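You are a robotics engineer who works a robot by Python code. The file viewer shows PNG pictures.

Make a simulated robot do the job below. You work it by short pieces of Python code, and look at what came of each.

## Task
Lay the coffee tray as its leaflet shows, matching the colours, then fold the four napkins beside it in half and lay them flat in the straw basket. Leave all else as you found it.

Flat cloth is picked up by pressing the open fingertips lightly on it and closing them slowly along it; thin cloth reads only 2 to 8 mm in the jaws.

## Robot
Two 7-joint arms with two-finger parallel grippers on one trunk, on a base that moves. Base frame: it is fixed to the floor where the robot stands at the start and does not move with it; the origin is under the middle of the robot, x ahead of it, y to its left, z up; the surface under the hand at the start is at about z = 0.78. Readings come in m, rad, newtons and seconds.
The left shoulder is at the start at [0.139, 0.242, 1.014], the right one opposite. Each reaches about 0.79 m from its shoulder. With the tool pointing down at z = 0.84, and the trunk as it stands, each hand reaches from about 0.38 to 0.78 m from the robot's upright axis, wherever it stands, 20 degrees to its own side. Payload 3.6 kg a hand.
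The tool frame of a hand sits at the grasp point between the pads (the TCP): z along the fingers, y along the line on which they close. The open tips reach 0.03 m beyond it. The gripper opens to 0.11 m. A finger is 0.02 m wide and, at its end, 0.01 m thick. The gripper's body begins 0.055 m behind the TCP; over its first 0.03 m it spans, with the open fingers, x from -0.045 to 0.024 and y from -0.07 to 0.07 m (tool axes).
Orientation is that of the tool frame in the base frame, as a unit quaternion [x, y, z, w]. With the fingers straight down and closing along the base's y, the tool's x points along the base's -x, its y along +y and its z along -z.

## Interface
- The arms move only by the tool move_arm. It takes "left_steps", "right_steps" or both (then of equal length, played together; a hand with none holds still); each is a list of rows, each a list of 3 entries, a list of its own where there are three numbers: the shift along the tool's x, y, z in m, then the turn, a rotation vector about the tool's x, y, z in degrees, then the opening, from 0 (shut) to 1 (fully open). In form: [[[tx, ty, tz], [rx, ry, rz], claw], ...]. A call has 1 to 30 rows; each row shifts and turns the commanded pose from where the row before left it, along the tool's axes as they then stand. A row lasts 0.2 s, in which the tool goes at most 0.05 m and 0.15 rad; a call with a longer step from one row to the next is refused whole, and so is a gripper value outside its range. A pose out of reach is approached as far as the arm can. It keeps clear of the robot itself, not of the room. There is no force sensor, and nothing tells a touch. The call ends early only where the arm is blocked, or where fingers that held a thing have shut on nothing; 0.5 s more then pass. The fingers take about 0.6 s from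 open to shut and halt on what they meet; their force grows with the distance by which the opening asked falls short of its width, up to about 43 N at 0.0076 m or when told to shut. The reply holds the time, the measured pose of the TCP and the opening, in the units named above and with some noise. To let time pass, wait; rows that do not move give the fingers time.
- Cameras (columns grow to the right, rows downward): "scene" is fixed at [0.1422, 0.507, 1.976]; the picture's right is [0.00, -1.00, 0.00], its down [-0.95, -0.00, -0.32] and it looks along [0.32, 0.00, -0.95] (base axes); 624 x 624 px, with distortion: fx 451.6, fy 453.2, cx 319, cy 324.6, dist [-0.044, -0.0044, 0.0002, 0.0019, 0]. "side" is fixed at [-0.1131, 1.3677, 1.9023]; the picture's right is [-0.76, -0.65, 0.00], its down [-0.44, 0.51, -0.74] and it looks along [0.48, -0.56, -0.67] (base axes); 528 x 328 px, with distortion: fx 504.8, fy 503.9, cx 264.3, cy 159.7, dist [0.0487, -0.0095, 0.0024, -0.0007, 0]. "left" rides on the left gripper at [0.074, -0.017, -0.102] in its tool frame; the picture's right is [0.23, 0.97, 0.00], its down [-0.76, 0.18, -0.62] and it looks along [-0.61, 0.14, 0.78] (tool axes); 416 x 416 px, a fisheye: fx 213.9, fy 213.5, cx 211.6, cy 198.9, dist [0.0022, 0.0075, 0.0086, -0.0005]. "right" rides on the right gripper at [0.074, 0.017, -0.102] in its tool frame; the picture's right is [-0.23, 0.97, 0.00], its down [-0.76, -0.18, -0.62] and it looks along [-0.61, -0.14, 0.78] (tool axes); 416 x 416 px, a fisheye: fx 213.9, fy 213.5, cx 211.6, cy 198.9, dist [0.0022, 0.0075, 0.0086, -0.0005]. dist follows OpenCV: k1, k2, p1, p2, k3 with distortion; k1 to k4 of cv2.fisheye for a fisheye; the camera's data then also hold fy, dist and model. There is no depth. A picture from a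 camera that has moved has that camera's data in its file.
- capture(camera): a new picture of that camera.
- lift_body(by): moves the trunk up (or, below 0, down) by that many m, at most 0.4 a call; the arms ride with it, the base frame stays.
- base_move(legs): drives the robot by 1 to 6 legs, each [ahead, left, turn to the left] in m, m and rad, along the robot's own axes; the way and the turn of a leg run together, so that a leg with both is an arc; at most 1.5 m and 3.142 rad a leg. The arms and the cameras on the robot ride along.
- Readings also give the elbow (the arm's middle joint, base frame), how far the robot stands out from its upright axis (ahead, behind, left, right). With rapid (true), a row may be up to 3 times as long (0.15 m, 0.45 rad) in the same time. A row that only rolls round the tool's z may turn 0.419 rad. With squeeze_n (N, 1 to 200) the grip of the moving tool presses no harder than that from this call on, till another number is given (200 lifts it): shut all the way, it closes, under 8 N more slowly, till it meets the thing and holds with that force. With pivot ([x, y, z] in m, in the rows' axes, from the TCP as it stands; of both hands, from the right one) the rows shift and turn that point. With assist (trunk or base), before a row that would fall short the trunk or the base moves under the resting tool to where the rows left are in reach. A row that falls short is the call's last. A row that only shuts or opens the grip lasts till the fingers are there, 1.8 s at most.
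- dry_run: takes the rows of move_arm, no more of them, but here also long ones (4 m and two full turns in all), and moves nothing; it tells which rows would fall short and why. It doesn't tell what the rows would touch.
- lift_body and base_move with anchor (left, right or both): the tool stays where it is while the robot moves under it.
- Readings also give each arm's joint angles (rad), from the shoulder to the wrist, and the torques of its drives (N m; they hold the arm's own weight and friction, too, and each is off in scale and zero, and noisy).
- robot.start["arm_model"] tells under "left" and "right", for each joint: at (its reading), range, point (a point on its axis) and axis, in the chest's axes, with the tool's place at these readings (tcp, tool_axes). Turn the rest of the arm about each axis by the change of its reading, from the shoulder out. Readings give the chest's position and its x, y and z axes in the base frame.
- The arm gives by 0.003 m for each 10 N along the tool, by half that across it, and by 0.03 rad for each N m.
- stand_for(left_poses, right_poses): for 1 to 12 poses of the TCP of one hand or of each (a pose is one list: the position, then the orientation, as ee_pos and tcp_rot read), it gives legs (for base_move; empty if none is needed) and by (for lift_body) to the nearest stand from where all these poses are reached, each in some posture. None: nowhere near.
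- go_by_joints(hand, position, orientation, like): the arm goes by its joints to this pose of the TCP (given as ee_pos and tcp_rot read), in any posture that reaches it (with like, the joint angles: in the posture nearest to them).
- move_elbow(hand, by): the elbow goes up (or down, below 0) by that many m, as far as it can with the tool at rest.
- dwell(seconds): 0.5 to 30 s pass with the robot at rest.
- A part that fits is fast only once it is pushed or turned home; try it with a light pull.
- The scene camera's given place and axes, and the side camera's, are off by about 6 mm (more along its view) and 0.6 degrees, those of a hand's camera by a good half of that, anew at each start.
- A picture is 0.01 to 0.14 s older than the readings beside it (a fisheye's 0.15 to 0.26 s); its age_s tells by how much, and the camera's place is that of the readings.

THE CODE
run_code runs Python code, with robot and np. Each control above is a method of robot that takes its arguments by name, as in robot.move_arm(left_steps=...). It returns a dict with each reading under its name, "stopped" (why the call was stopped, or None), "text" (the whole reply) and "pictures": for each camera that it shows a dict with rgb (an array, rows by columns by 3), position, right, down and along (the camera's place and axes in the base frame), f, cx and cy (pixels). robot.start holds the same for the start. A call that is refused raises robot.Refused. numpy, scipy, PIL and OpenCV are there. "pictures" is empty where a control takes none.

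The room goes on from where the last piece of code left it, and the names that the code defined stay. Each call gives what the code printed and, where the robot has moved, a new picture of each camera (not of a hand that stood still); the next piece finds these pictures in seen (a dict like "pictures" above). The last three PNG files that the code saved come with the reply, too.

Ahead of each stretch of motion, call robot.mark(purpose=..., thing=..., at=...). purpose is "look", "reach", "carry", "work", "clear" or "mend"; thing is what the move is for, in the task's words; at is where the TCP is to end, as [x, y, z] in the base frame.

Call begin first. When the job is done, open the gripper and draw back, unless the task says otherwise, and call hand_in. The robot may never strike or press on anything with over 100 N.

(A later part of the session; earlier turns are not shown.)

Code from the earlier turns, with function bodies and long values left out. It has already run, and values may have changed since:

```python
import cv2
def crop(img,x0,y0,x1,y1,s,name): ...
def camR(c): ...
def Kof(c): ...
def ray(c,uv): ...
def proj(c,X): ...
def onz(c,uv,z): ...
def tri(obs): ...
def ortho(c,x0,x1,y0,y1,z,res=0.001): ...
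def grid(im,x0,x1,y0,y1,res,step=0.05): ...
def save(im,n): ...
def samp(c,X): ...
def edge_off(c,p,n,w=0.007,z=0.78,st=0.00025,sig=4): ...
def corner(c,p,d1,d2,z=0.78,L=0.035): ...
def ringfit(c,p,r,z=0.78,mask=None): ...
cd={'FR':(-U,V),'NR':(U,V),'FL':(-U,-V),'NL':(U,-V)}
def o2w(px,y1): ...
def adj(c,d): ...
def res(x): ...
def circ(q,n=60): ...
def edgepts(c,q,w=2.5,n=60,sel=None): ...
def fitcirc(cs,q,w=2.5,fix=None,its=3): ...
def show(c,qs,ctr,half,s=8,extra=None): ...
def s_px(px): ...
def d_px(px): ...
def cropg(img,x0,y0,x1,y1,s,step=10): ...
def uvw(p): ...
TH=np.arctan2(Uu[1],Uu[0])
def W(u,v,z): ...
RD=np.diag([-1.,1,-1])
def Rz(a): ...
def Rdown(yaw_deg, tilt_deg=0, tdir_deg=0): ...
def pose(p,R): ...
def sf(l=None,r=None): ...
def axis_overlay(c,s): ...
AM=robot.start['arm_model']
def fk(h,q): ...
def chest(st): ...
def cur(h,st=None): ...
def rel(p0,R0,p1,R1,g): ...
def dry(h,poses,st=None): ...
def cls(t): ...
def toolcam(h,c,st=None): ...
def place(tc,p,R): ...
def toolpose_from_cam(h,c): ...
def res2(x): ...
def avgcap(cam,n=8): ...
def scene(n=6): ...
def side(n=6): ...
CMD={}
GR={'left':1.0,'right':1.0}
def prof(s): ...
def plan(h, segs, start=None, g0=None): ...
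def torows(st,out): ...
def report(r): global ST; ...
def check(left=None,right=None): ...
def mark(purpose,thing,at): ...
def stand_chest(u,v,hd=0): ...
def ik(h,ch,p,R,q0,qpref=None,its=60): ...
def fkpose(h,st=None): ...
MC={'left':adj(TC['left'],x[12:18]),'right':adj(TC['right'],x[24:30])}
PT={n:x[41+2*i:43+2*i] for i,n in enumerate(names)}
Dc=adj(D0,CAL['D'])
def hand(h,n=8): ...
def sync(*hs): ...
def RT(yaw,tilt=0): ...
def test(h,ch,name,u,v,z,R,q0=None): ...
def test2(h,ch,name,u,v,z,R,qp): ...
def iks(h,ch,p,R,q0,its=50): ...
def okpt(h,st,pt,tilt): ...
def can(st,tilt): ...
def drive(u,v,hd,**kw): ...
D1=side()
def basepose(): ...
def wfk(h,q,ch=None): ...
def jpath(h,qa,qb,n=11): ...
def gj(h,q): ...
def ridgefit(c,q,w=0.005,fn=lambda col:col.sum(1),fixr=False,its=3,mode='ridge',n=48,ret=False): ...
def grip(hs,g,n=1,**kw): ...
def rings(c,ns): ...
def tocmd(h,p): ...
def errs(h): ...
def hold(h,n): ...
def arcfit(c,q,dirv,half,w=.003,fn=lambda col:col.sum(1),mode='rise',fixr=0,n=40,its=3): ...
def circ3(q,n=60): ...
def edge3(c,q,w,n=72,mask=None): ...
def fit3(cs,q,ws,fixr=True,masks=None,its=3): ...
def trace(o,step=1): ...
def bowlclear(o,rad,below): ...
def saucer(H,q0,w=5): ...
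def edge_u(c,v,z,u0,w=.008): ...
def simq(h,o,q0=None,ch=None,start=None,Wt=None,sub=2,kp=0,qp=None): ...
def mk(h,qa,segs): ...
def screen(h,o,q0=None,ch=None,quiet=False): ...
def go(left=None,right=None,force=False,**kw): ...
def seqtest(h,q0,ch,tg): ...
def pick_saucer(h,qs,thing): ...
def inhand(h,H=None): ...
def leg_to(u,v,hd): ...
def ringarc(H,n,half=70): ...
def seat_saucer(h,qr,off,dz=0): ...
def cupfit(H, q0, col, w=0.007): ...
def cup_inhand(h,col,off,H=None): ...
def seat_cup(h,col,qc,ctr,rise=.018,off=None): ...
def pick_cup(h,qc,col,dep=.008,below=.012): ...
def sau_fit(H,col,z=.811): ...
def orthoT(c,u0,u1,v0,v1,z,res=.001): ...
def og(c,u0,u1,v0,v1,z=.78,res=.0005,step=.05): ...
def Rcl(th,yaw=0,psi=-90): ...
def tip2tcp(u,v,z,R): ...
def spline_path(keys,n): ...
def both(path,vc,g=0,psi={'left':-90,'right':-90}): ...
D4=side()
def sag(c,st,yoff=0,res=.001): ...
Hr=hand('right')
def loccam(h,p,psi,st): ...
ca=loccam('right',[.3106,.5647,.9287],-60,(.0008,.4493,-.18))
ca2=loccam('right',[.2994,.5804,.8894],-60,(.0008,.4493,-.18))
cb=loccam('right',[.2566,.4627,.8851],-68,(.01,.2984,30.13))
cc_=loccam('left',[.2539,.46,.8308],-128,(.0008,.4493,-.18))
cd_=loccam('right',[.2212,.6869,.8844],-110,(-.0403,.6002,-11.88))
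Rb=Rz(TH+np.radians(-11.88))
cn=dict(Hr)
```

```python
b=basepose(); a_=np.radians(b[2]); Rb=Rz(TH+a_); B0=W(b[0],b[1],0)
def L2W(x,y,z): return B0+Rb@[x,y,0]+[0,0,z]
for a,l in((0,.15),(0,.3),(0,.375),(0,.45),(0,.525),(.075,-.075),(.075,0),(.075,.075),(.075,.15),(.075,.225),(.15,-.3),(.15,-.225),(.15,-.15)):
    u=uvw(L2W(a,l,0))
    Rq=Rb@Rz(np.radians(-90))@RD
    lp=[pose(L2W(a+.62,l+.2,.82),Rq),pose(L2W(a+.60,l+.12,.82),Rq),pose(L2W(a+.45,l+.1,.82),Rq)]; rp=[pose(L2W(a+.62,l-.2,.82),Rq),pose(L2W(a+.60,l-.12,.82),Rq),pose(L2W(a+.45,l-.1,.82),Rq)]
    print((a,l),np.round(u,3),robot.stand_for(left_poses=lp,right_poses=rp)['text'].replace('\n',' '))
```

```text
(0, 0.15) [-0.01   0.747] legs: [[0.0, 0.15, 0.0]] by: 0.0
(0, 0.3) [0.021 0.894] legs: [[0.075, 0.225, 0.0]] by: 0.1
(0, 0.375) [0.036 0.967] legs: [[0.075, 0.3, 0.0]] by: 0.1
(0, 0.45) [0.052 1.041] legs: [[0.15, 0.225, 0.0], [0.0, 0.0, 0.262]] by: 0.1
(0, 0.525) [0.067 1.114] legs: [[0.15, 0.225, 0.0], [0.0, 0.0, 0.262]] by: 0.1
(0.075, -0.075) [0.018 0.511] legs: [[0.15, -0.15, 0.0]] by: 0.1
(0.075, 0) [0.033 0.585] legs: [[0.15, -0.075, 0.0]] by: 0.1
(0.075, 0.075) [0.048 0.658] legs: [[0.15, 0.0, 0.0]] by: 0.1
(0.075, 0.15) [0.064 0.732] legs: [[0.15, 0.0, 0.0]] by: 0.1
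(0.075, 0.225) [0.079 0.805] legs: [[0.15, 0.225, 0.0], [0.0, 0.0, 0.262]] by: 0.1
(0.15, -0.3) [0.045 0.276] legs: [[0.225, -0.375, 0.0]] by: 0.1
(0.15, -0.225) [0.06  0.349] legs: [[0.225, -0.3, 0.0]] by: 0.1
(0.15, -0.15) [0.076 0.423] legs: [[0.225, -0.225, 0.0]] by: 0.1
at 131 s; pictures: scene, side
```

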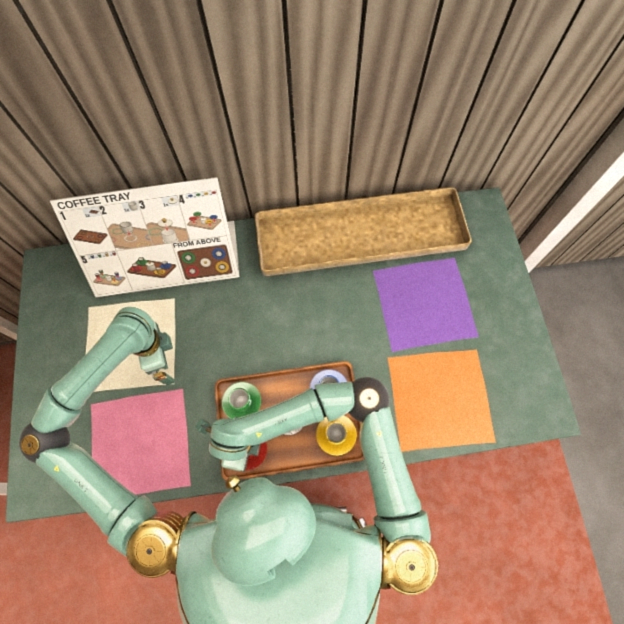

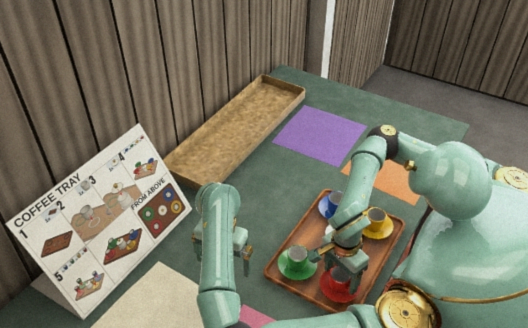

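```python
def wristd(ch,h,p,R):
    cp,cR=ch; sh=cp+cR@np.array(AM[h]['point'][1]); return np.linalg.norm(p-R[:,2]*.19-sh)
ch2=stand_chest(.015,.40,0)
for u,z in((.94,.90),(.945,.90),(.94,.88),(.92,.865),(.90,.845),(.88,.825),(.865,.805),(.855,.792)):
    print(u,z,[(th,round(wristd(ch2,'left',tip2tcp(u,.495,z,Rcl(th)),Rcl(th)),3)) for th in(30,35,40,45,50,60,70,75,80,85)])
for q4 in(.2,.3,.4,.5,.6):
    q=np.zeros(7);q[3]=q4;_,_,pts,_=fk('left',q);print(q4,np.linalg.norm(pts[5]-pts[1]))
KEY=[[0,.645,.785,0],[5,.65,.92,8],[12,.83,.935,45],[18,.942,.915,76],[21,.942,.885,76],[24,.915,.858,61],[27,.88,.826,46],[30,.853,.794,36]]
path=spline_path(KEY,40); B=both(path,.40)
for h,qi in(('left',[1.9,.3,-1.5,1.4,2.2,-2,0]),('left',[1.9,.3,-1.2,1.4,2.2,-2,0]),('right',[2.05,.3,-1.7,1.4,-2,1.8,-.9]),('right',[2.2,.3,-2.0,1.4,-2,1.8,-.9]),('right',[2.2,.3,-2.2,1.4,-2,1.8,-.9])):
    q,e,el=iks(h,ch2,B[h][0][0],B[h][0][1],np.array(qi)); print(el[2])
    ok,Qs=screen(h,B[h],q,ch2); print(Qs[20::4])
```

```text
0.94 0.9 [(30, np.float64(0.696)), (35, np.float64(0.679)), (40, np.float64(0.663)), (45, np.float64(0.649)), (50, np.float64(0.635)), (60, np.float64(0.613)), (70, np.float64(0.599)), (75, np.float64(0.595)), (80, np.float64(0.593)), (85, np.float64(0.593))]
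0.945 0.9 [(30, np.float64(0.701)), (35, np.float64(0.684)), (40, np.float64(0.668)), (45, np.float64(0.653)), (50, np.float64(0.64)), (60, np.float64(0.618)), (70, np.float64(0.604)), (75, np.float64(0.6)), (80, np.float64(0.598)), (85, np.float64(0.598))]
0.94 0.88 [(30, np.float64(0.694)), (35, np.float64(0.678)), (40, np.float64(0.662)), (45, np.float64(0.648)), (50, np.float64(0.635)), (60, np.float64(0.614)), (70, np.float64(0.6)), (75, np.float64(0.597)), (80, np.float64(0.596)), (85, np.float64(0.597))]
0.92 0.865 [(30, np.float64(0.674)), (35, np.float64(0.657)), (40, np.float64(0.642)), (45, np.float64(0.628)), (50, np.float64(0.615)), (60, np.float64(0.595)), (70, np.float64(0.583)), (75, np.float64(0.58)), (80, np.float64(0.579)), (85, np.float64(0.581))]
0.9 0.845 [(30, np.float64(0.653)), (35, np.float64(0.637)), (40, np.float64(0.622)), (45, np.float64(0.609)), (50, np.float64(0.596)), (60, np.float64(0.578)), (70, np.float64(0.567)), (75, np.float64(0.565)), (80, np.float64(0.565)), (85, np.float64(0.567))]
0.88 0.825 [(30, np.float64(0.633)), (35, np.float64(0.618)), (40, np.float64(0.603)), (45, np.float64(0.59)), (50, np.float64(0.578)), (60, np.float64(0.561)), (70, np.float64(0.551)), (75, np.float64(0.55)), (80, np.float64(0.551)), (85, np.float64(0.554))]
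0.865 0.805 [(30, np.float64(0.619)), (35, np.float64(0.604)), (40, np.float64(0.59)), (45, np.float64(0.577)), (50, np.float64(0.566)), (60, np.float64(0.55)), (70, np.float64(0.542)), (75, np.float64(0.541)), (80, np.float64(0.543)), (85, np.float64(0.547))]
0.855 0.792 [(30, np.float64(0.61)), (35, np.float64(0.595)), (40, np.float64(0.581)), (45, np.float64(0.569)), (50, np.float64(0.558)), (60, np.float64(0.543)), (70, np.float64(0.536)), (75, np.float64(0.536)), (80, np.float64(0.538)), (85, np.float64(0.543))]
0.2 0.602842285221419
0.3 0.6020025431152006
0.4 0.5996604766503324
0.5 0.5958219676801856
0.6 0.5904966571722013
1.0146911919190784
  screen left end [ 1.77  0.03 -1.35  0.61  1.3  -1.24 -0.57] margin 0.37 j2 step 0.15 err 0.0000
[[ 1.8868  0.1532 -1.4688  0.8672  0.8602 -0.9974 -0.2629]
 [ 1.8264  0.0017 -1.55    0.5226  0.4742 -0.633  -0.1275]
 [ 1.7805 -0.0301 -1.5725  0.4534  0.3885 -0.5742 -0.0652]
 [ 1.7989  0.0447 -1.4852  0.6193  0.848  -0.8304 -0.3802]
 [ 1.7955  0.0536 -1.3989  0.6468  1.1492 -1.0916 -0.5212]
 [ 1.7734  0.035  -1.3538  0.6107  1.2959 -1.2423 -0.571 ]]
0.968187927836037
  screen left end [ 1.69  0.   -1.07  0.61  1.07 -1.33 -0.61] margin 0.36 j2 step 0.16 err 0.0000
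[[ 1.7657  0.1224 -1.1702  0.8672  0.7024 -1.075  -0.3904]
 [ 1.7559 -0.0097 -1.2703  0.5226  0.323  -0.654  -0.2646]
 [ 1.7194 -0.0385 -1.295   0.4534  0.2336 -0.5868 -0.1989]
 [ 1.7148  0.0251 -1.1993  0.6193  0.672  -0.8868 -0.4834]
 [ 1.7093  0.0254 -1.1119  0.6468  0.9436 -1.1715 -0.5838]
 [ 1.6932  0.0047 -1.067   0.6107  1.0743 -1.3264 -0.613 ]]
1.0459857770927292
  screen right end [ 1.9   0.03 -1.8   0.61 -2.08  1.08 -1.14] margin 0.00 j5 step 0.15 err 0.0080
[[ 1.9478  0.1546 -1.6156  0.8666 -2.7122  0.9507 -0.7097]
 [ 1.8734 -0.0024 -1.7353  0.5211 -2.8623  0.6111 -0.3527]
 [ 1.8445 -0.0407 -1.8657  0.4513 -2.8623  0.547  -0.2083]
 [ 1.907   0.0339 -1.8472  0.6186 -2.4538  0.7351 -0.6499]
 [ 1.9248  0.0489 -1.8127  0.6467 -2.1964  0.948  -0.9721]
 [ 1.9047  0.0343 -1.7981  0.611  -2.0842  1.0844 -1.1377]]
1.0918484932095835
  screen right end [ 1.94  0.03 -1.91  0.61 -1.97  1.04 -1.12] margin 0.08 j5 step 0.16 err 0.0000
[[ 2.1077  0.1155 -2.0097  0.8668 -2.4341  0.8005 -0.4863]
 [ 1.9384 -0.0223 -2.0012  0.5212 -2.7225  0.5706 -0.209 ]
 [ 1.8736 -0.0518 -2.0061  0.4514 -2.7866  0.5299 -0.136 ]
 [ 1.9434  0.0211 -1.9743  0.6186 -2.3534  0.696  -0.5956]
 [ 1.9592  0.0383 -1.9262  0.6467 -2.0846  0.9042 -0.9418]
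 [ 1.9356  0.0254 -1.9054  0.6111 -1.9705  1.0433 -1.1174]]
1.1205668749698303
  screen right end [ 2.   -0.01 -2.14  0.61 -1.71  0.95 -1.09] margin 0.23 j3 step 0.18 err 0.0000
[[ 2.2138  0.045  -2.3074  0.8669 -2.2123  0.6639 -0.3242]
 [ 2.0072 -0.0685 -2.3236  0.5213 -2.5235  0.5068 -0.0338]
 [ 1.9335 -0.0924 -2.3311  0.4516 -2.5854  0.4798  0.0315]
 [ 2.0195 -0.0255 -2.267   0.6187 -2.1096  0.5966 -0.482 ]
 [ 2.0299  0.0015 -2.1768  0.6469 -1.824   0.8035 -0.8924]
 [ 1.9988 -0.0052 -2.1392  0.6112 -1.712   0.9524 -1.0895]]
at 131 s; pictures: none, as the robot has not moved
```

```python
Rq=Rb@Rz(np.radians(-90))@RD; G0=.076/.11
p0=CMD['right'][0]
oR=plan('right',[dict(p=p0+[0,0,.085],v=.035),dict(p=L2W(.632,-.095,p0[2]+.085),R=Rq,ov=1.2,g=G0)])
oL=hold('left',4)+plan('left',[dict(p=L2W(.632,.095,p0[2]+.085),R=Rq,g=G0,n=len(oR)-4.5)])
print(len(oL),len(oR),[round(np.linalg.norm(a[0]-b[0]),2) for a,b in zip(oL,oR)])
mark('reach','cream napkin',W(.648,.95,.81))
go(oL,oR)
r=drive(.013,.95,0)
for h in CMD: print(h,uvw(CMD[h][0]),CMD[h][0][2])
```

```text
14 14 [np.float64(0.29), np.float64(0.28), np.float64(0.28), np.float64(0.28), np.float64(0.28), np.float64(0.27), np.float64(0.26), np.float64(0.24), np.float64(0.23), np.float64(0.22), np.float64(0.21), np.float64(0.2), np.float64(0.19), np.float64(0.19)]
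  screen left end [ 2.03  0.29 -1.37  1.21  2.45 -2.32  0.22] margin 0.28 j5 step 0.11 err 0.0000
  screen right end [ 2.24  0.29 -1.74  1.21 -1.9   1.98 -1.32] margin 0.21 j2 step 0.16 err 0.0000
t 134.8 stopped None base [-0.1251, 0.5894, -0.06] chest [-0.0048, 0.5804, 1.0195]
  left [0.5102 0.6448 0.9426] open 0.0759 q [ 2.04  0.29 -1.37  1.22  2.46 -2.32  0.22] elb [0.34 0.86 1.06]
  right [0.4993 0.4558 0.9415] open 0.0757 q [ 2.25  0.29 -1.74  1.21 -1.9   1.98 -1.32] elb [0.29 0.26 1.11]
  err left [ 0.7  0.3 -0.2] [-0.16  0.   -0.17]
  err right [ 1.3  0.9 -1.3] [ 0.08  0.08 -0.01]
t 137.3 stopped None base [-0.1255, 0.9439, 0.145] chest [-0.004, 0.9604, 1.0195]
  left [0.4867 1.1302 0.9425] open 0.0759 q [ 2.04  0.29 -1.37  1.22  2.46 -2.32  0.22] elb [0.27 1.31 1.06]
  right [0.5152 0.9433 0.9414] open 0.0757 q [ 2.25  0.29 -1.74  1.21 -1.9   1.98 -1.32] elb [0.35 0.71 1.11]
base in table frame [0.0133 0.9505 0.137 ]
left [0.6445 1.0476] 0.9431544678177424
right [0.646  0.8583] 0.9423890989820057
at 137 s; pictures: scene, right, left, side
```

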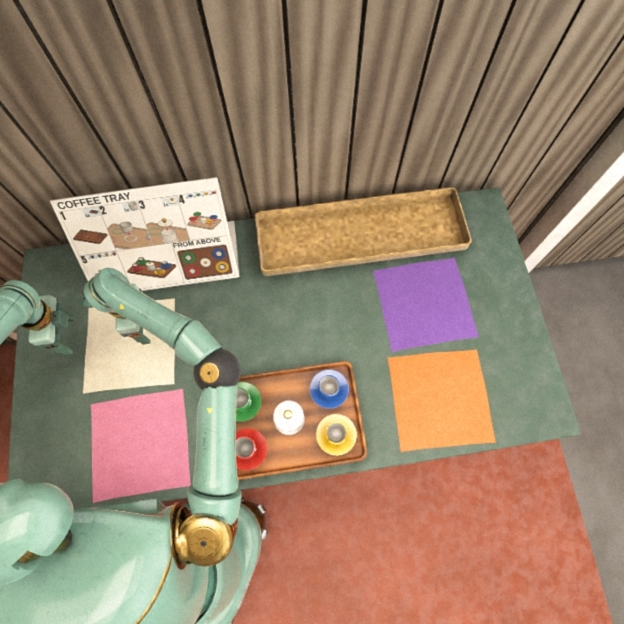

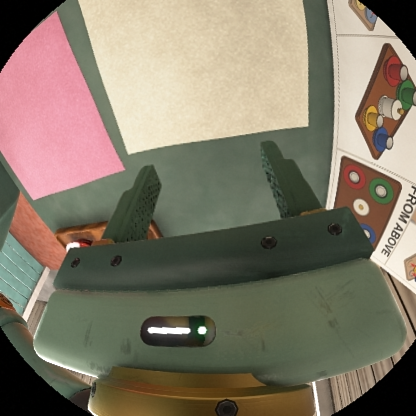

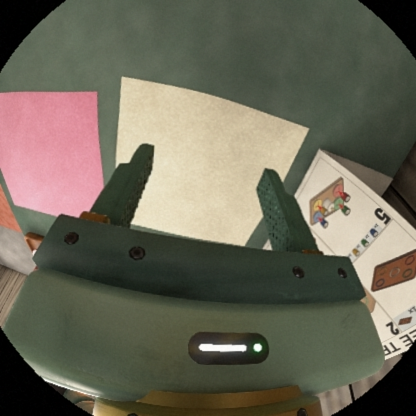

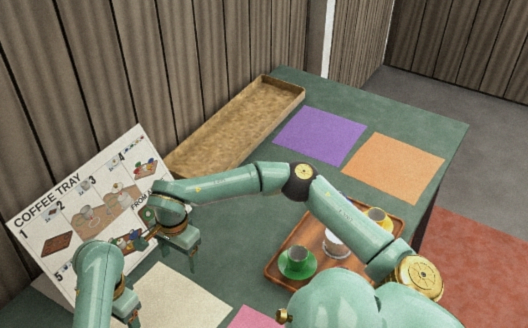

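```python
def napmid(k):
    out={}
    for h,s in(('left','L'),('right','R')):
        H=hand(h); C={}
        for n in('F','N'):
            q=PT[k+n+s].copy()
            q=corner(H,q,*cd[n+s],z=.78); q=corner(H,q,*cd[n+s],z=.78); C[n]=q
        Lh=np.linalg.norm(C['F']-C['N']); L0_=np.linalg.norm(PT[k+'F'+s]-PT[k+'N'+s]); dz=(H['position'][2]-.78)*(1-L0_/Lh)
        m=(C['F']+C['N'])/2; m=H['position'][:2]+(m-H['position'][:2])*L0_/Lh
        print(h,[np.round((C[n]-PT[k+n+s])*1000,1) for n in C],'len',round(Lh,4),'dz',round(dz,4),'mid',uvw(m),'fixed cam mid',uvw((PT[k+'F'+s]+PT[k+'N'+s])/2))
        out[h]=(m,dz)
    return out
M=napmid('c')
def pinch_targets(k,M):
    a=(PT[k+'FL']+PT[k+'NL'])/2; b=(PT[k+'FR']+PT[k+'NR'])/2; d=(a-b)/np.linalg.norm(a-b); yaw=np.degrees(np.arctan2(-uvw(d)[0],uvw(d)[1]))
    return {'left':M['left'][0]-d*.030,'right':M['right'][0]+d*.030},yaw
PP,yaw=pinch_targets('c',M); print({h:uvw(PP[h]) for h in PP},yaw,np.linalg.norm(PP['left']-PP['right']))
```

```text
left [array([ 0.9, -4.7]), array([ 2.1, -2.9])] len 0.2506 dz -0.0015 mid [0.6536 1.0716] fixed cam mid [0.6525 1.0758]
right [array([5.4, 0.8]), array([2. , 1.1])] len 0.2556 dz 0.0035 mid [0.6465 0.8266] fixed cam mid [0.6425 0.8248]
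{'left': array([0.6524, 1.0416]), 'right': array([0.6477, 0.8565])} -2.286664644830992 0.1851399000611339
at 137 s; pictures: none, as the robot has not moved
```

```python
Rp=Rcl(0,yaw); ZC={'left':.808,'right':.810}
def descend(PP,Rp,ZC,g):
    O={}
    for h in PP:
        pt=np.array([*PP[h],ZC[h]])
        O[h]=plan(h,[dict(p=pt+[0,0,.012],R=Rp,g=g,v=.04,n=4),dict(p=pt,v=.005,ov=.7,n=3.5)])
    go(**O)
    for h in PP: errs(h)
descend(PP,Rp,ZC,G0)
Hl=hand('left');Hr=hand('right')
save(np.hstack([cv2.resize(H['rgb'][:300],None,fx=2.2,fy=2.2,interpolation=cv2.INTER_CUBIC) for H in(Hl,Hr)]),'n4.png')
```

```text
screen left end [ 1.73  0.28 -1.31  1.24  2.06 -2.12  0.04] margin 0.44 j5 step 0.11 err 0.0000
  screen right end [ 1.99  0.32 -1.75  1.29 -1.99  1.74 -1.11] margin 0.69 j2 step 0.07 err 0.0000
t 139.2 stopped None base [-0.1254, 0.9434, 0.143] chest [-0.0054, 0.9591, 1.02]
  left [0.4946 1.1247 0.8113] open 0.0759 q [ 1.74  0.28 -1.32  1.24  2.07 -2.1   0.03] elb [0.27 1.31 0.97]
  right [0.5168 0.9403 0.8151] open 0.0757 q [ 2.    0.32 -1.76  1.29 -1.98  1.74 -1.1 ] elb [0.36 0.7  1.04]
  err left [ 0.2 -0.5  3.3] [-0.07 -0.25 -0.05]
  err right [ 0.1 -1.1  5.1] [ 0.03 -0.49 -0.05]
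left fk [0.4945 1.1243 0.8121] fk-cmd [ 0.  -0.9  4.1] [-0.13 -0.3   0.01] tq [15.03, -1.44, 4.46, 1.17, 0.58, 0.29, 0.03]
right fk [0.5159 0.9402 0.8154] fk-cmd [-0.7 -1.3  5.4] [ 0.04 -0.48  0.04] tq [10.85, -0.31, 3.33, -0.33, 0.45, -0.03, 0.19]
at 139 s; pictures: scene, right, left, side, n4.png
```

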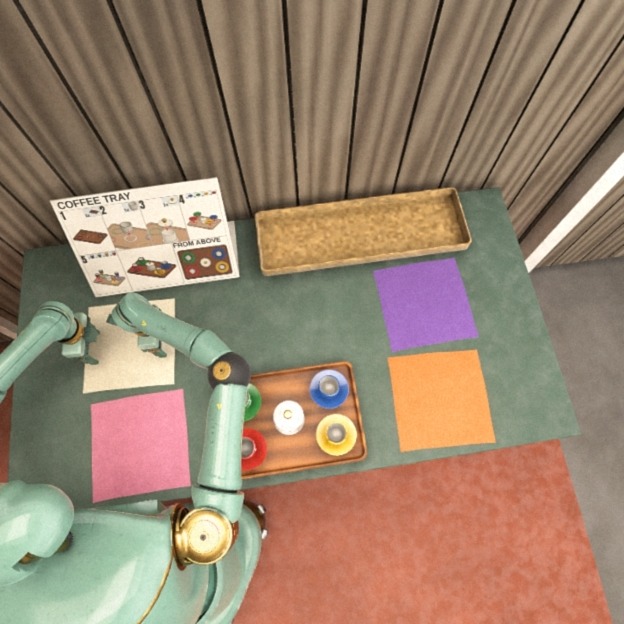

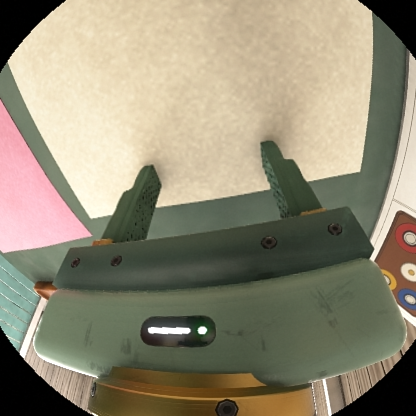

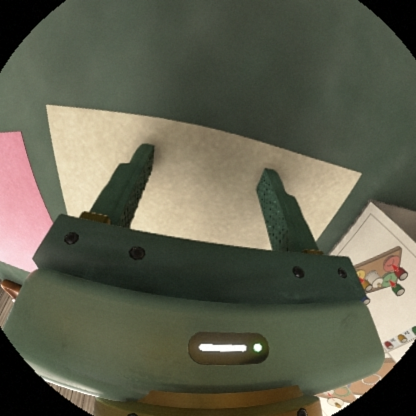

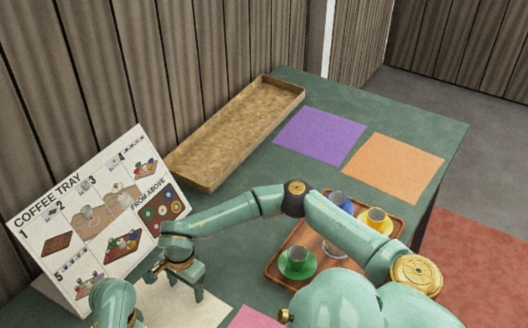

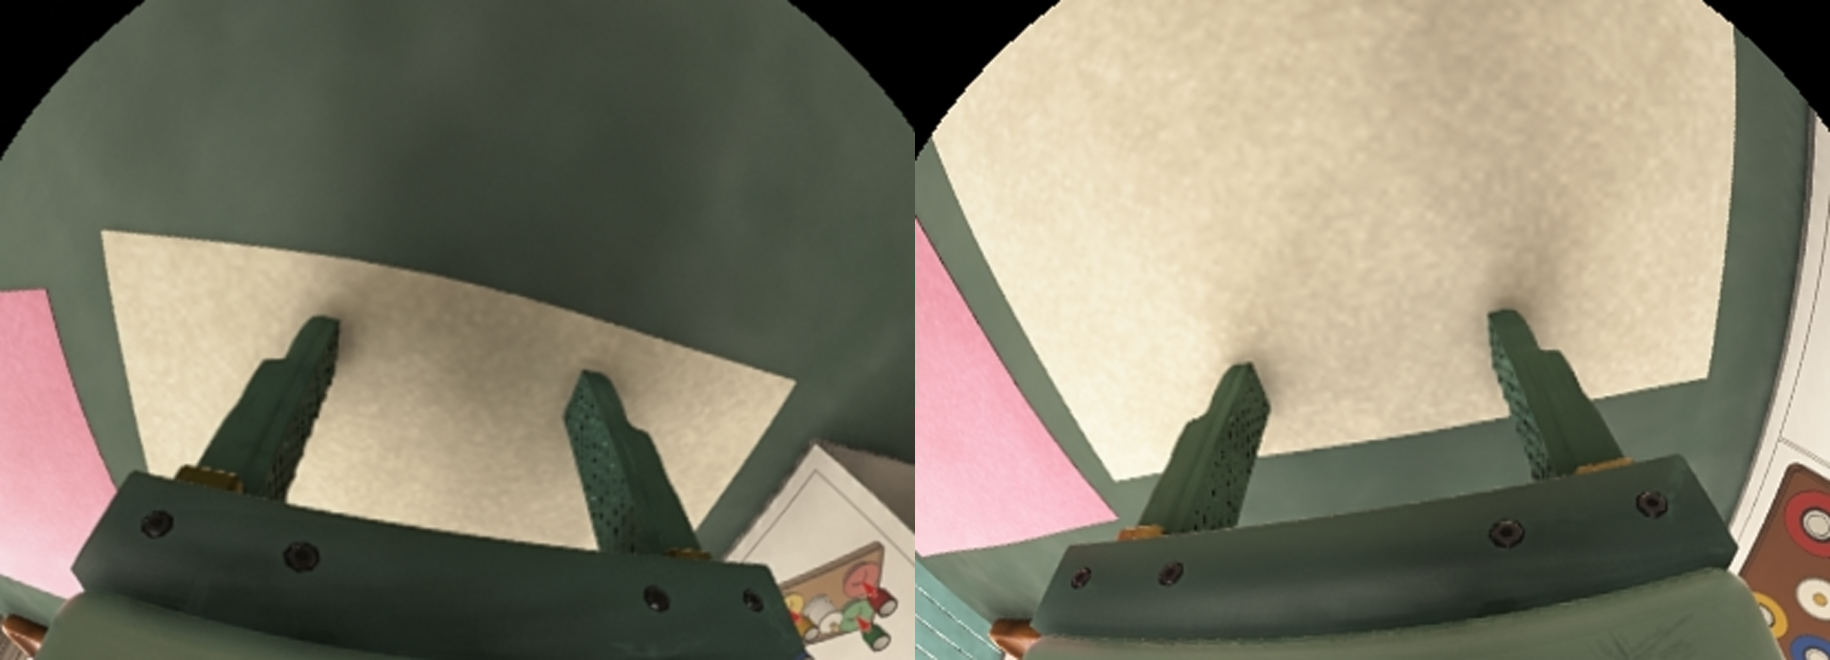

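```python
def pinch(press=.002,g0=None,n=9):
    O={}
    for h in('left','right'):
        p,R=CMD[h]; e=fkpose(h)[0][2]-p[2]; dz=e-press; g=GR[h]*.11
        o=[(p+[0,0,dz],R,GR[h])]
        for i,w in enumerate(np.linspace(g,.014,n+1)[1:]): o.append((p+[0,0,dz+.00003*(i+1)],R,w/.11))
        o+= [(o[-1][0]+[0,0,.00003],R,0.0),(o[-1][0]+[0,0,.00006],R,0.0)]
        O[h]=o
    go(**O,squeeze_n=200)
    for h in O: errs(h)
def views(name,s=2.2,rows=300):
    Hl=hand('left');Hr=hand('right')
    save(np.hstack([cv2.resize(H['rgb'][:rows],None,fx=s,fy=s,interpolation=cv2.INTER_CUBIC) for H in(Hl,Hr)]),name); return Hl,Hr
mark('work','cream napkin',(CMD['left'][0]+CMD['right'][0])/2)
pinch()
Hl,Hr=views('n5.png')
S5=scene();D5=side()
save(np.hstack([show(S5,[],W(.648,.95,.78),75,5),show(D5,[],W(.648,.93,.78),75,5)]),'n6.png')
```

```text
screen left end [ 1.74  0.28 -1.32  1.24  2.07 -2.11  0.03] margin 0.68 j2 step 0.01 err 0.0000
  screen right end [ 2.    0.31 -1.76  1.27 -1.98  1.74 -1.12] margin 0.71 j2 step 0.02 err 0.0000
t 143.2 stopped None base [-0.1255, 0.9434, 0.143] chest [-0.0046, 0.9594, 1.0194]
  left [0.4948 1.1243 0.8113] open 0.0 q [ 1.74  0.28 -1.32  1.24  2.07 -2.11  0.03] elb [0.27 1.31 0.97]
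  right [0.5171 0.9406 0.8151] open 0.0023 q [ 2.01  0.32 -1.76  1.28 -1.97  1.74 -1.12] elb [0.36 0.7  1.04]
  err left [ 0.4 -0.9  0.9] [ 0.09 -0.08 -0.21]
  err right [ 0.4 -0.8  1.4] [-0.16 -0.01  0.11]
left fk [0.4943 1.1245 0.8112] fk-cmd [-0.2 -0.8  0.8] [ 0.12 -0.1  -0.26] tq [17.23, -0.21, 5.94, 0.99, 0.14, -0.03, -0.02]
right fk [0.5163 0.9405 0.8157] fk-cmd [-0.3 -1.   2. ] [-0.05 -0.03  0.13] tq [13.75, 0.79, 5.02, -0.47, 0.25, 0.04, 0.28]
at 143 s; pictures: scene, right, left, side, n5.png, n6.png
```

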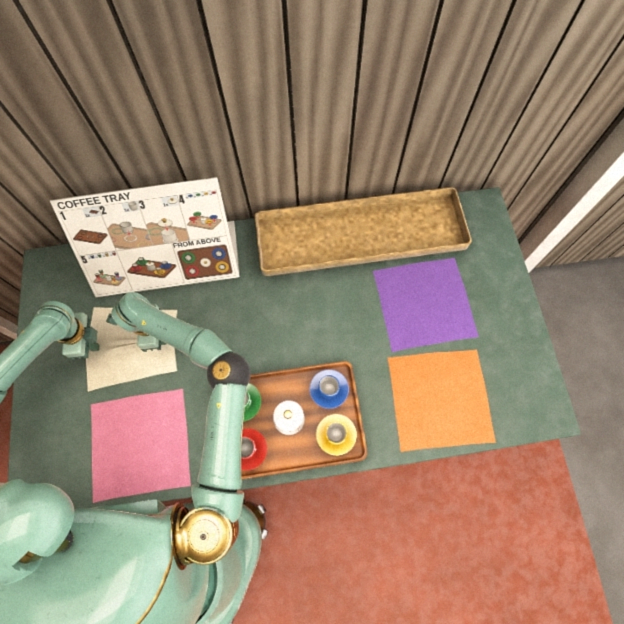

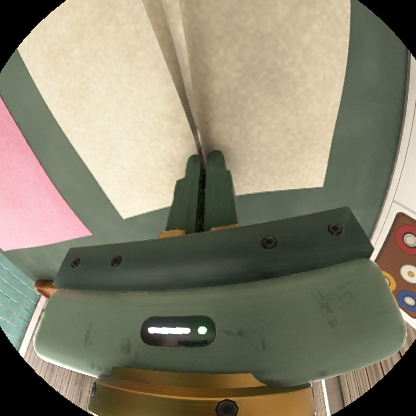

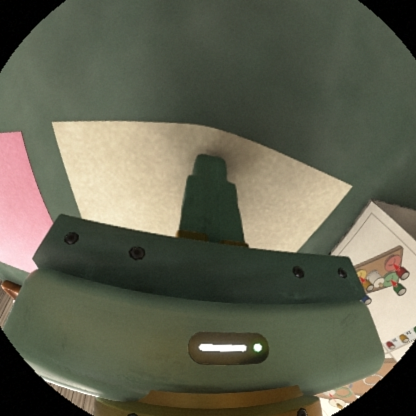

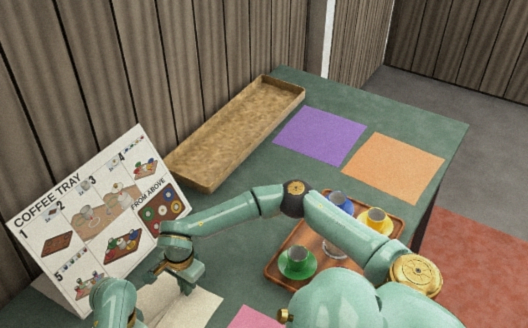

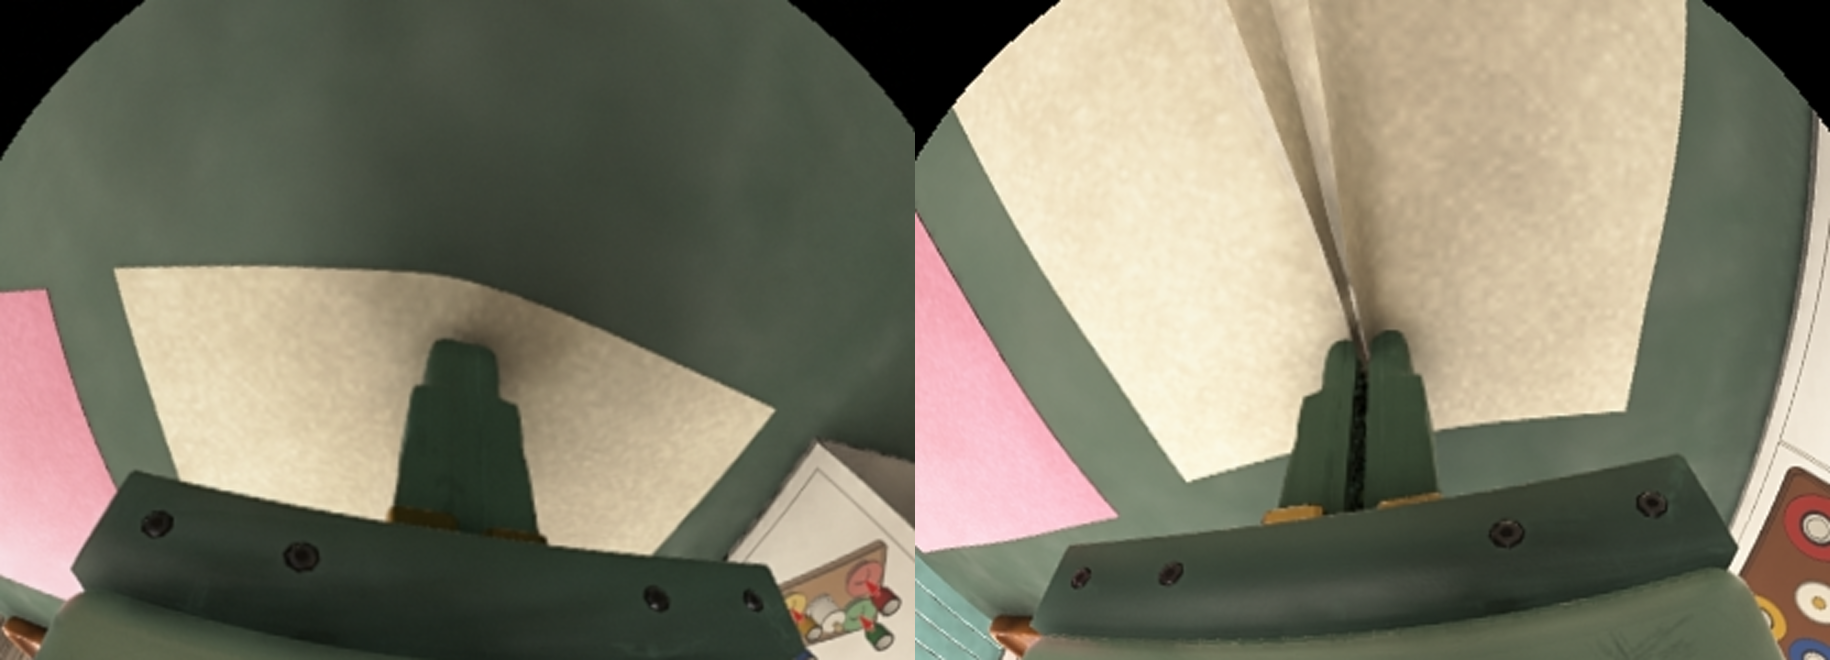

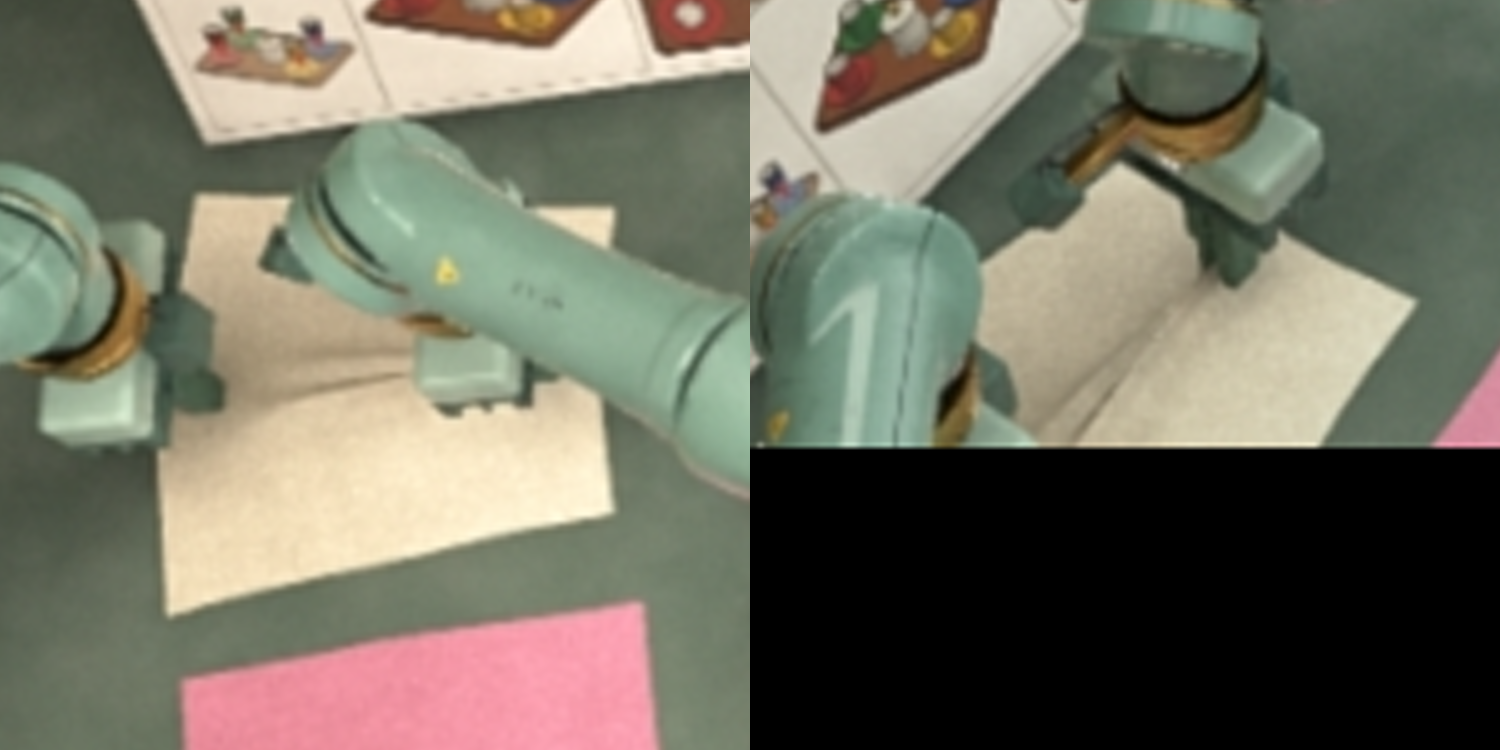

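```python
def px2t(H,uv,z=.781): return uvw(onz(H,uv,z)[0])
print('left corners',px2t(Hl,(52,122)),px2t(Hl,(352,186)),'edge mid',px2t(Hl,(205,126)),'tcp',uvw(Hl['tp']))
print('right corners',px2t(Hr,(123.5,219),.784),px2t(Hr,(323.5,186.5),.784),'tcp',uvw(Hr['tp']))
save(np.hstack([og(Hl,.5,.8,.78,1.12,.781,.0005),og(Hr,.5,.8,.78,1.12,.784,.0005),og(S5,.5,.8,.78,1.12,.781,.0005)]),'n7.png')
save(cv2.resize(Hr['rgb'][0:240,120:280],None,fx=5,fy=5,interpolation=cv2.INTER_CUBIC),'n8.png')
```

```text
left corners [0.5334 1.063 ] [0.7755 1.0492] edge mid [0.645  1.0701] tcp [0.6521 1.0409]
right corners [0.5564 0.8209] [0.7359 0.8114] tcp [0.6473 0.8556]
at 143 s; pictures: n8.png
```

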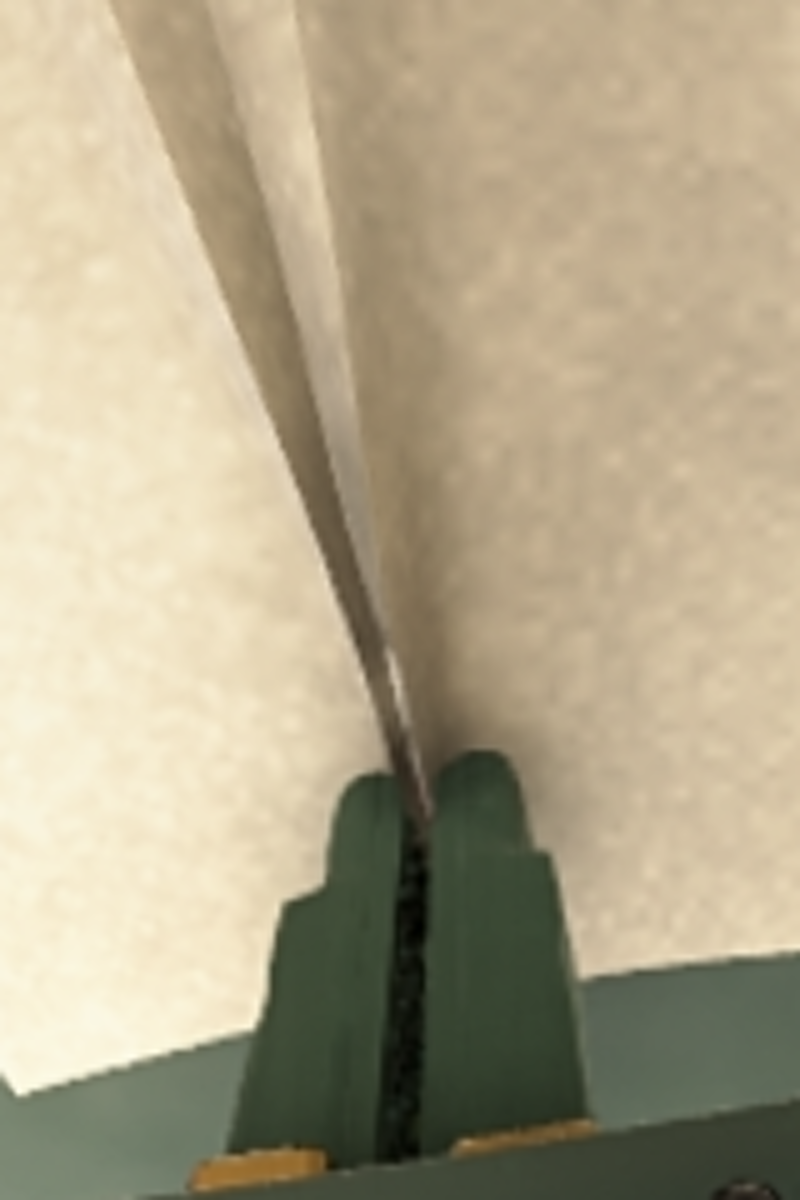

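```python
mark('mend','cream napkin',CMD['left'][0])
p,R=CMD['left']; p=p+W(.001,0,0); zc=.8118
o=[(np.array([*p[:2],zc+.004]),R,0.0),(np.array([*p[:2],zc+.007]),R,.35),(np.array([*p[:2],zc+.007]),R,G0),(np.array([*p[:2],zc+.006]),R,G0),(np.array([*p[:2],zc+.002]),R,G0),(np.array([*p[:2],zc-.002]),R,G0),(np.array([*p[:2],zc-.004]),R,G0),(np.array([*p[:2],zc-.00403]),R,G0)]
for i,w in enumerate(list(np.linspace(.076,.014,11)[1:])+[0,0]): o.append((np.array([*p[:2],zc-.004+.00003*i]),R,w/.11))
go(left=o); errs('left'); errs('right')
Hl,Hr=views('n5.png')
```

```text
screen left end [ 1.74  0.28 -1.32  1.23  2.07 -2.1   0.02] margin 0.68 j2 step 0.01 err 0.0000
t 152.7 stopped None base [-0.1255, 0.9434, 0.143] chest [-0.0049, 0.9594, 1.0195]
  left [0.496  1.1245 0.8112] open 0.0032 q [ 1.74  0.28 -1.32  1.24  2.07 -2.1   0.03] elb [0.27 1.3  0.97]
  right [0.517  0.9406 0.8151] open 0.0023 q [ 2.01  0.32 -1.76  1.28 -1.97  1.74 -1.12] elb [0.36 0.7  1.04]
  err left [ 0.6 -0.9  3.1] [ 0.26 -0.39 -0.14]
left fk [0.4954 1.1239 0.8113] fk-cmd [-0.1 -1.5  3.1] [ 0.24 -0.34 -0.12] tq [15.47, -0.17, 4.86, 0.79, 0.1, 0.11, 0.02]
right fk [0.5161 0.9405 0.816 ] fk-cmd [-0.6 -0.9  2.2] [-0.05 -0.05  0.13] tq [14.05, 0.55, 4.89, -0.23, 0.36, 0.07, 0.23]
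at 153 s; pictures: scene, left, side, n5.png
```

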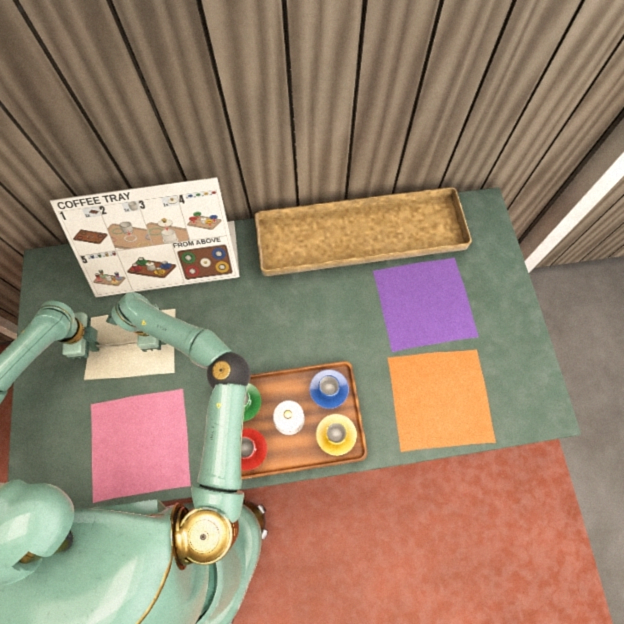

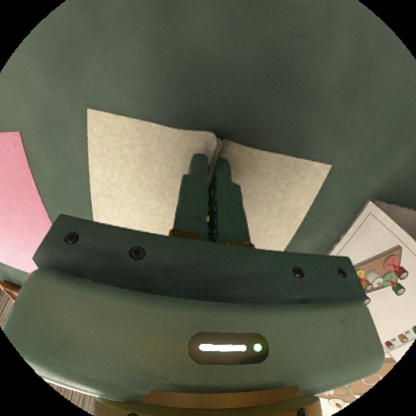

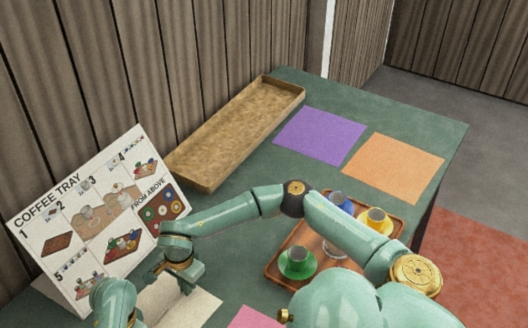

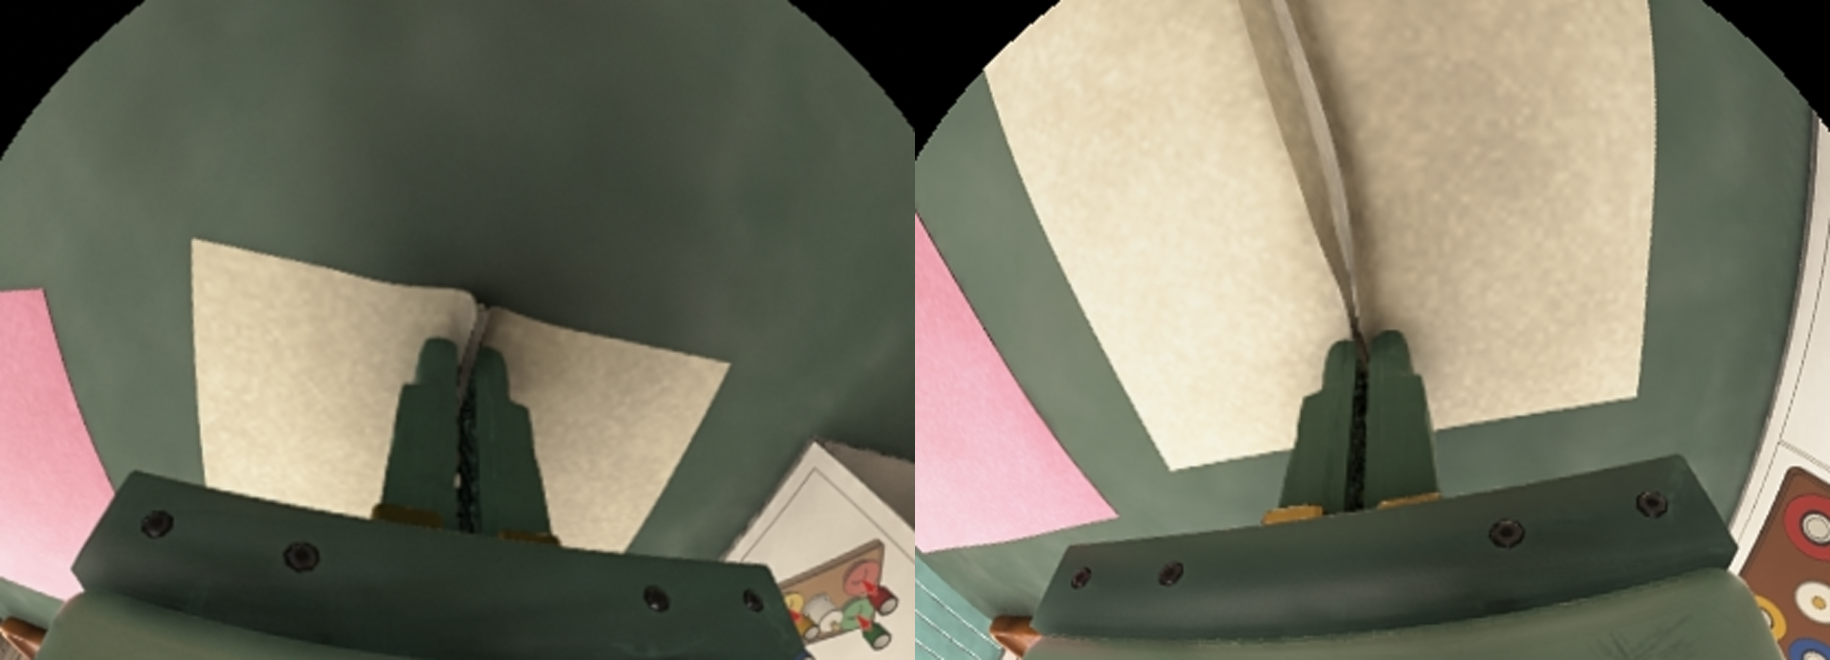

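```python
print('left corners',px2t(Hl,(87,109)),px2t(Hl,(332,165.5)),'tcp',uvw(Hl['tp']))
print('right corners',px2t(Hr,(116,214),.784),px2t(Hr,(328.5,180),.784),'tcp',uvw(Hr['tp']))
def pairstate():
    T={h:CMD[h][0]+CMD[h][1][:,2]*.03 for h in CMD}; c=(T['left']+T['right'])/2; d=uvw(T['left']-T['right'])
    return np.r_[uvw(c),c[2]],np.linalg.norm(d)/2,np.degrees(np.arctan2(-d[0],d[1])),(T['left'][2]-T['right'][2])/2
def pairpath(P,hs,g=0.,dz=0.):
    # P rows: u,v,z of the tips' middle, tilt, yaw[, grip]; blends in from the present command
    O={}
    for h,s in(('left',1),('right',-1)):
        o=[]
        for row in P:
            u,v,z,th,yw=row[:5]; R=Rcl(th,yw); a=np.radians(yw)
            o.append((tip2tcp(u-s*hs*np.sin(a),v+s*hs*np.cos(a),z+s*dz,R),R,float(row[5]) if len(row)>5 else g))
        O[h]=o
    return O
def steps_ok(O):
    for h,o in O.items():
        rows=torows(CMD[h],o); print(h,len(rows),'max step',round(max(np.linalg.norm(r[0]) for r in rows),4),round(max(np.linalg.norm(r[1]) for r in rows),2))
def ease(keys,n):
    from scipy.interpolate import PchipInterpolator
    K=np.array(keys,float); K=np.vstack([np.r_[K[0,0]-1,K[0,1:]],K,np.r_[K[-1,0]+1,K[-1,1:]]]); f=PchipInterpolator(K[:,0],K[:,1:])
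    return f(np.linspace(K[1,0],K[-2,0],n+1)[1:])
c,hs,yw,dz=pairstate(); print(c,hs,yw,dz)
P=ease([[0,*c,0,yw],[3,c[0],c[1],c[2]+.025,0,yw],[12,c[0]-.005,c[1],.935,0,0]],12)
O=pairpath(P,hs,dz=-.002); steps_ok(O)
mark('work','cream napkin',W(c[0],c[1],.965))
go(**O); errs('left'); errs('right')
Hl,Hr=views('n5.png'); S5=scene();D5=side()
save(np.hstack([show(S5,[],W(.648,.95,.85),75,5),show(D5,[],W(.648,.93,.85),75,5)]),'n6.png')
```

```text
left corners [0.5665 1.0727] [0.7457 1.0617] tcp [0.6531 1.0402]
right corners [0.5518 0.8283] [0.7402 0.817 ] tcp [0.647  0.8557]
[0.6506 0.9491 0.7809] 0.09258388746210934 -1.7519779500612798 -0.002801503188805232
left 12 max step 0.0194 0.53
right 12 max step 0.0194 0.53
  screen left end [ 2.09  0.26 -1.39  1.16  2.51 -2.34  0.22] margin 0.35 j5 step 0.06 err 0.0000
  screen right end [ 2.3   0.27 -1.76  1.16 -1.87  2.02 -1.37] margin 0.67 j2 step 0.04 err 0.0000
t 156.2 stopped None base [-0.1255, 0.9434, 0.143] chest [-0.0038, 0.9595, 1.0193]
  left [0.4883 1.124  0.9615] open 0.0023 q [ 2.09  0.26 -1.4   1.16  2.51 -2.33  0.22] elb [0.27 1.3  1.07]
  right [0.5148 0.9409 0.9656] open 0.0023 q [ 2.3   0.27 -1.76  1.17 -1.86  2.01 -1.35] elb [0.34 0.71 1.13]
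  err left [ 0.6 -0.3 -1.5] [ 0.06  0.25 -0.15]
  err right [ 0.3 -0.2 -1.4] [-0.07 -0.09 -0.23]
left fk [0.4878 1.1238 0.962 ] fk-cmd [ 0.1 -0.4 -1. ] [ 0.15  0.15 -0.16] tq [19.07, 0.73, 6.52, -0.76, 0.01, -0.02, 0.02]
right fk [0.5142 0.9408 0.9664] fk-cmd [-0.3 -0.3 -0.6] [-0.02 -0.17 -0.23] tq [16.9, 1.69, 6.06, -1.83, 0.17, 0.01, 0.22]
at 157 s; pictures: scene, right, left, side, n5.png, n6.png
```

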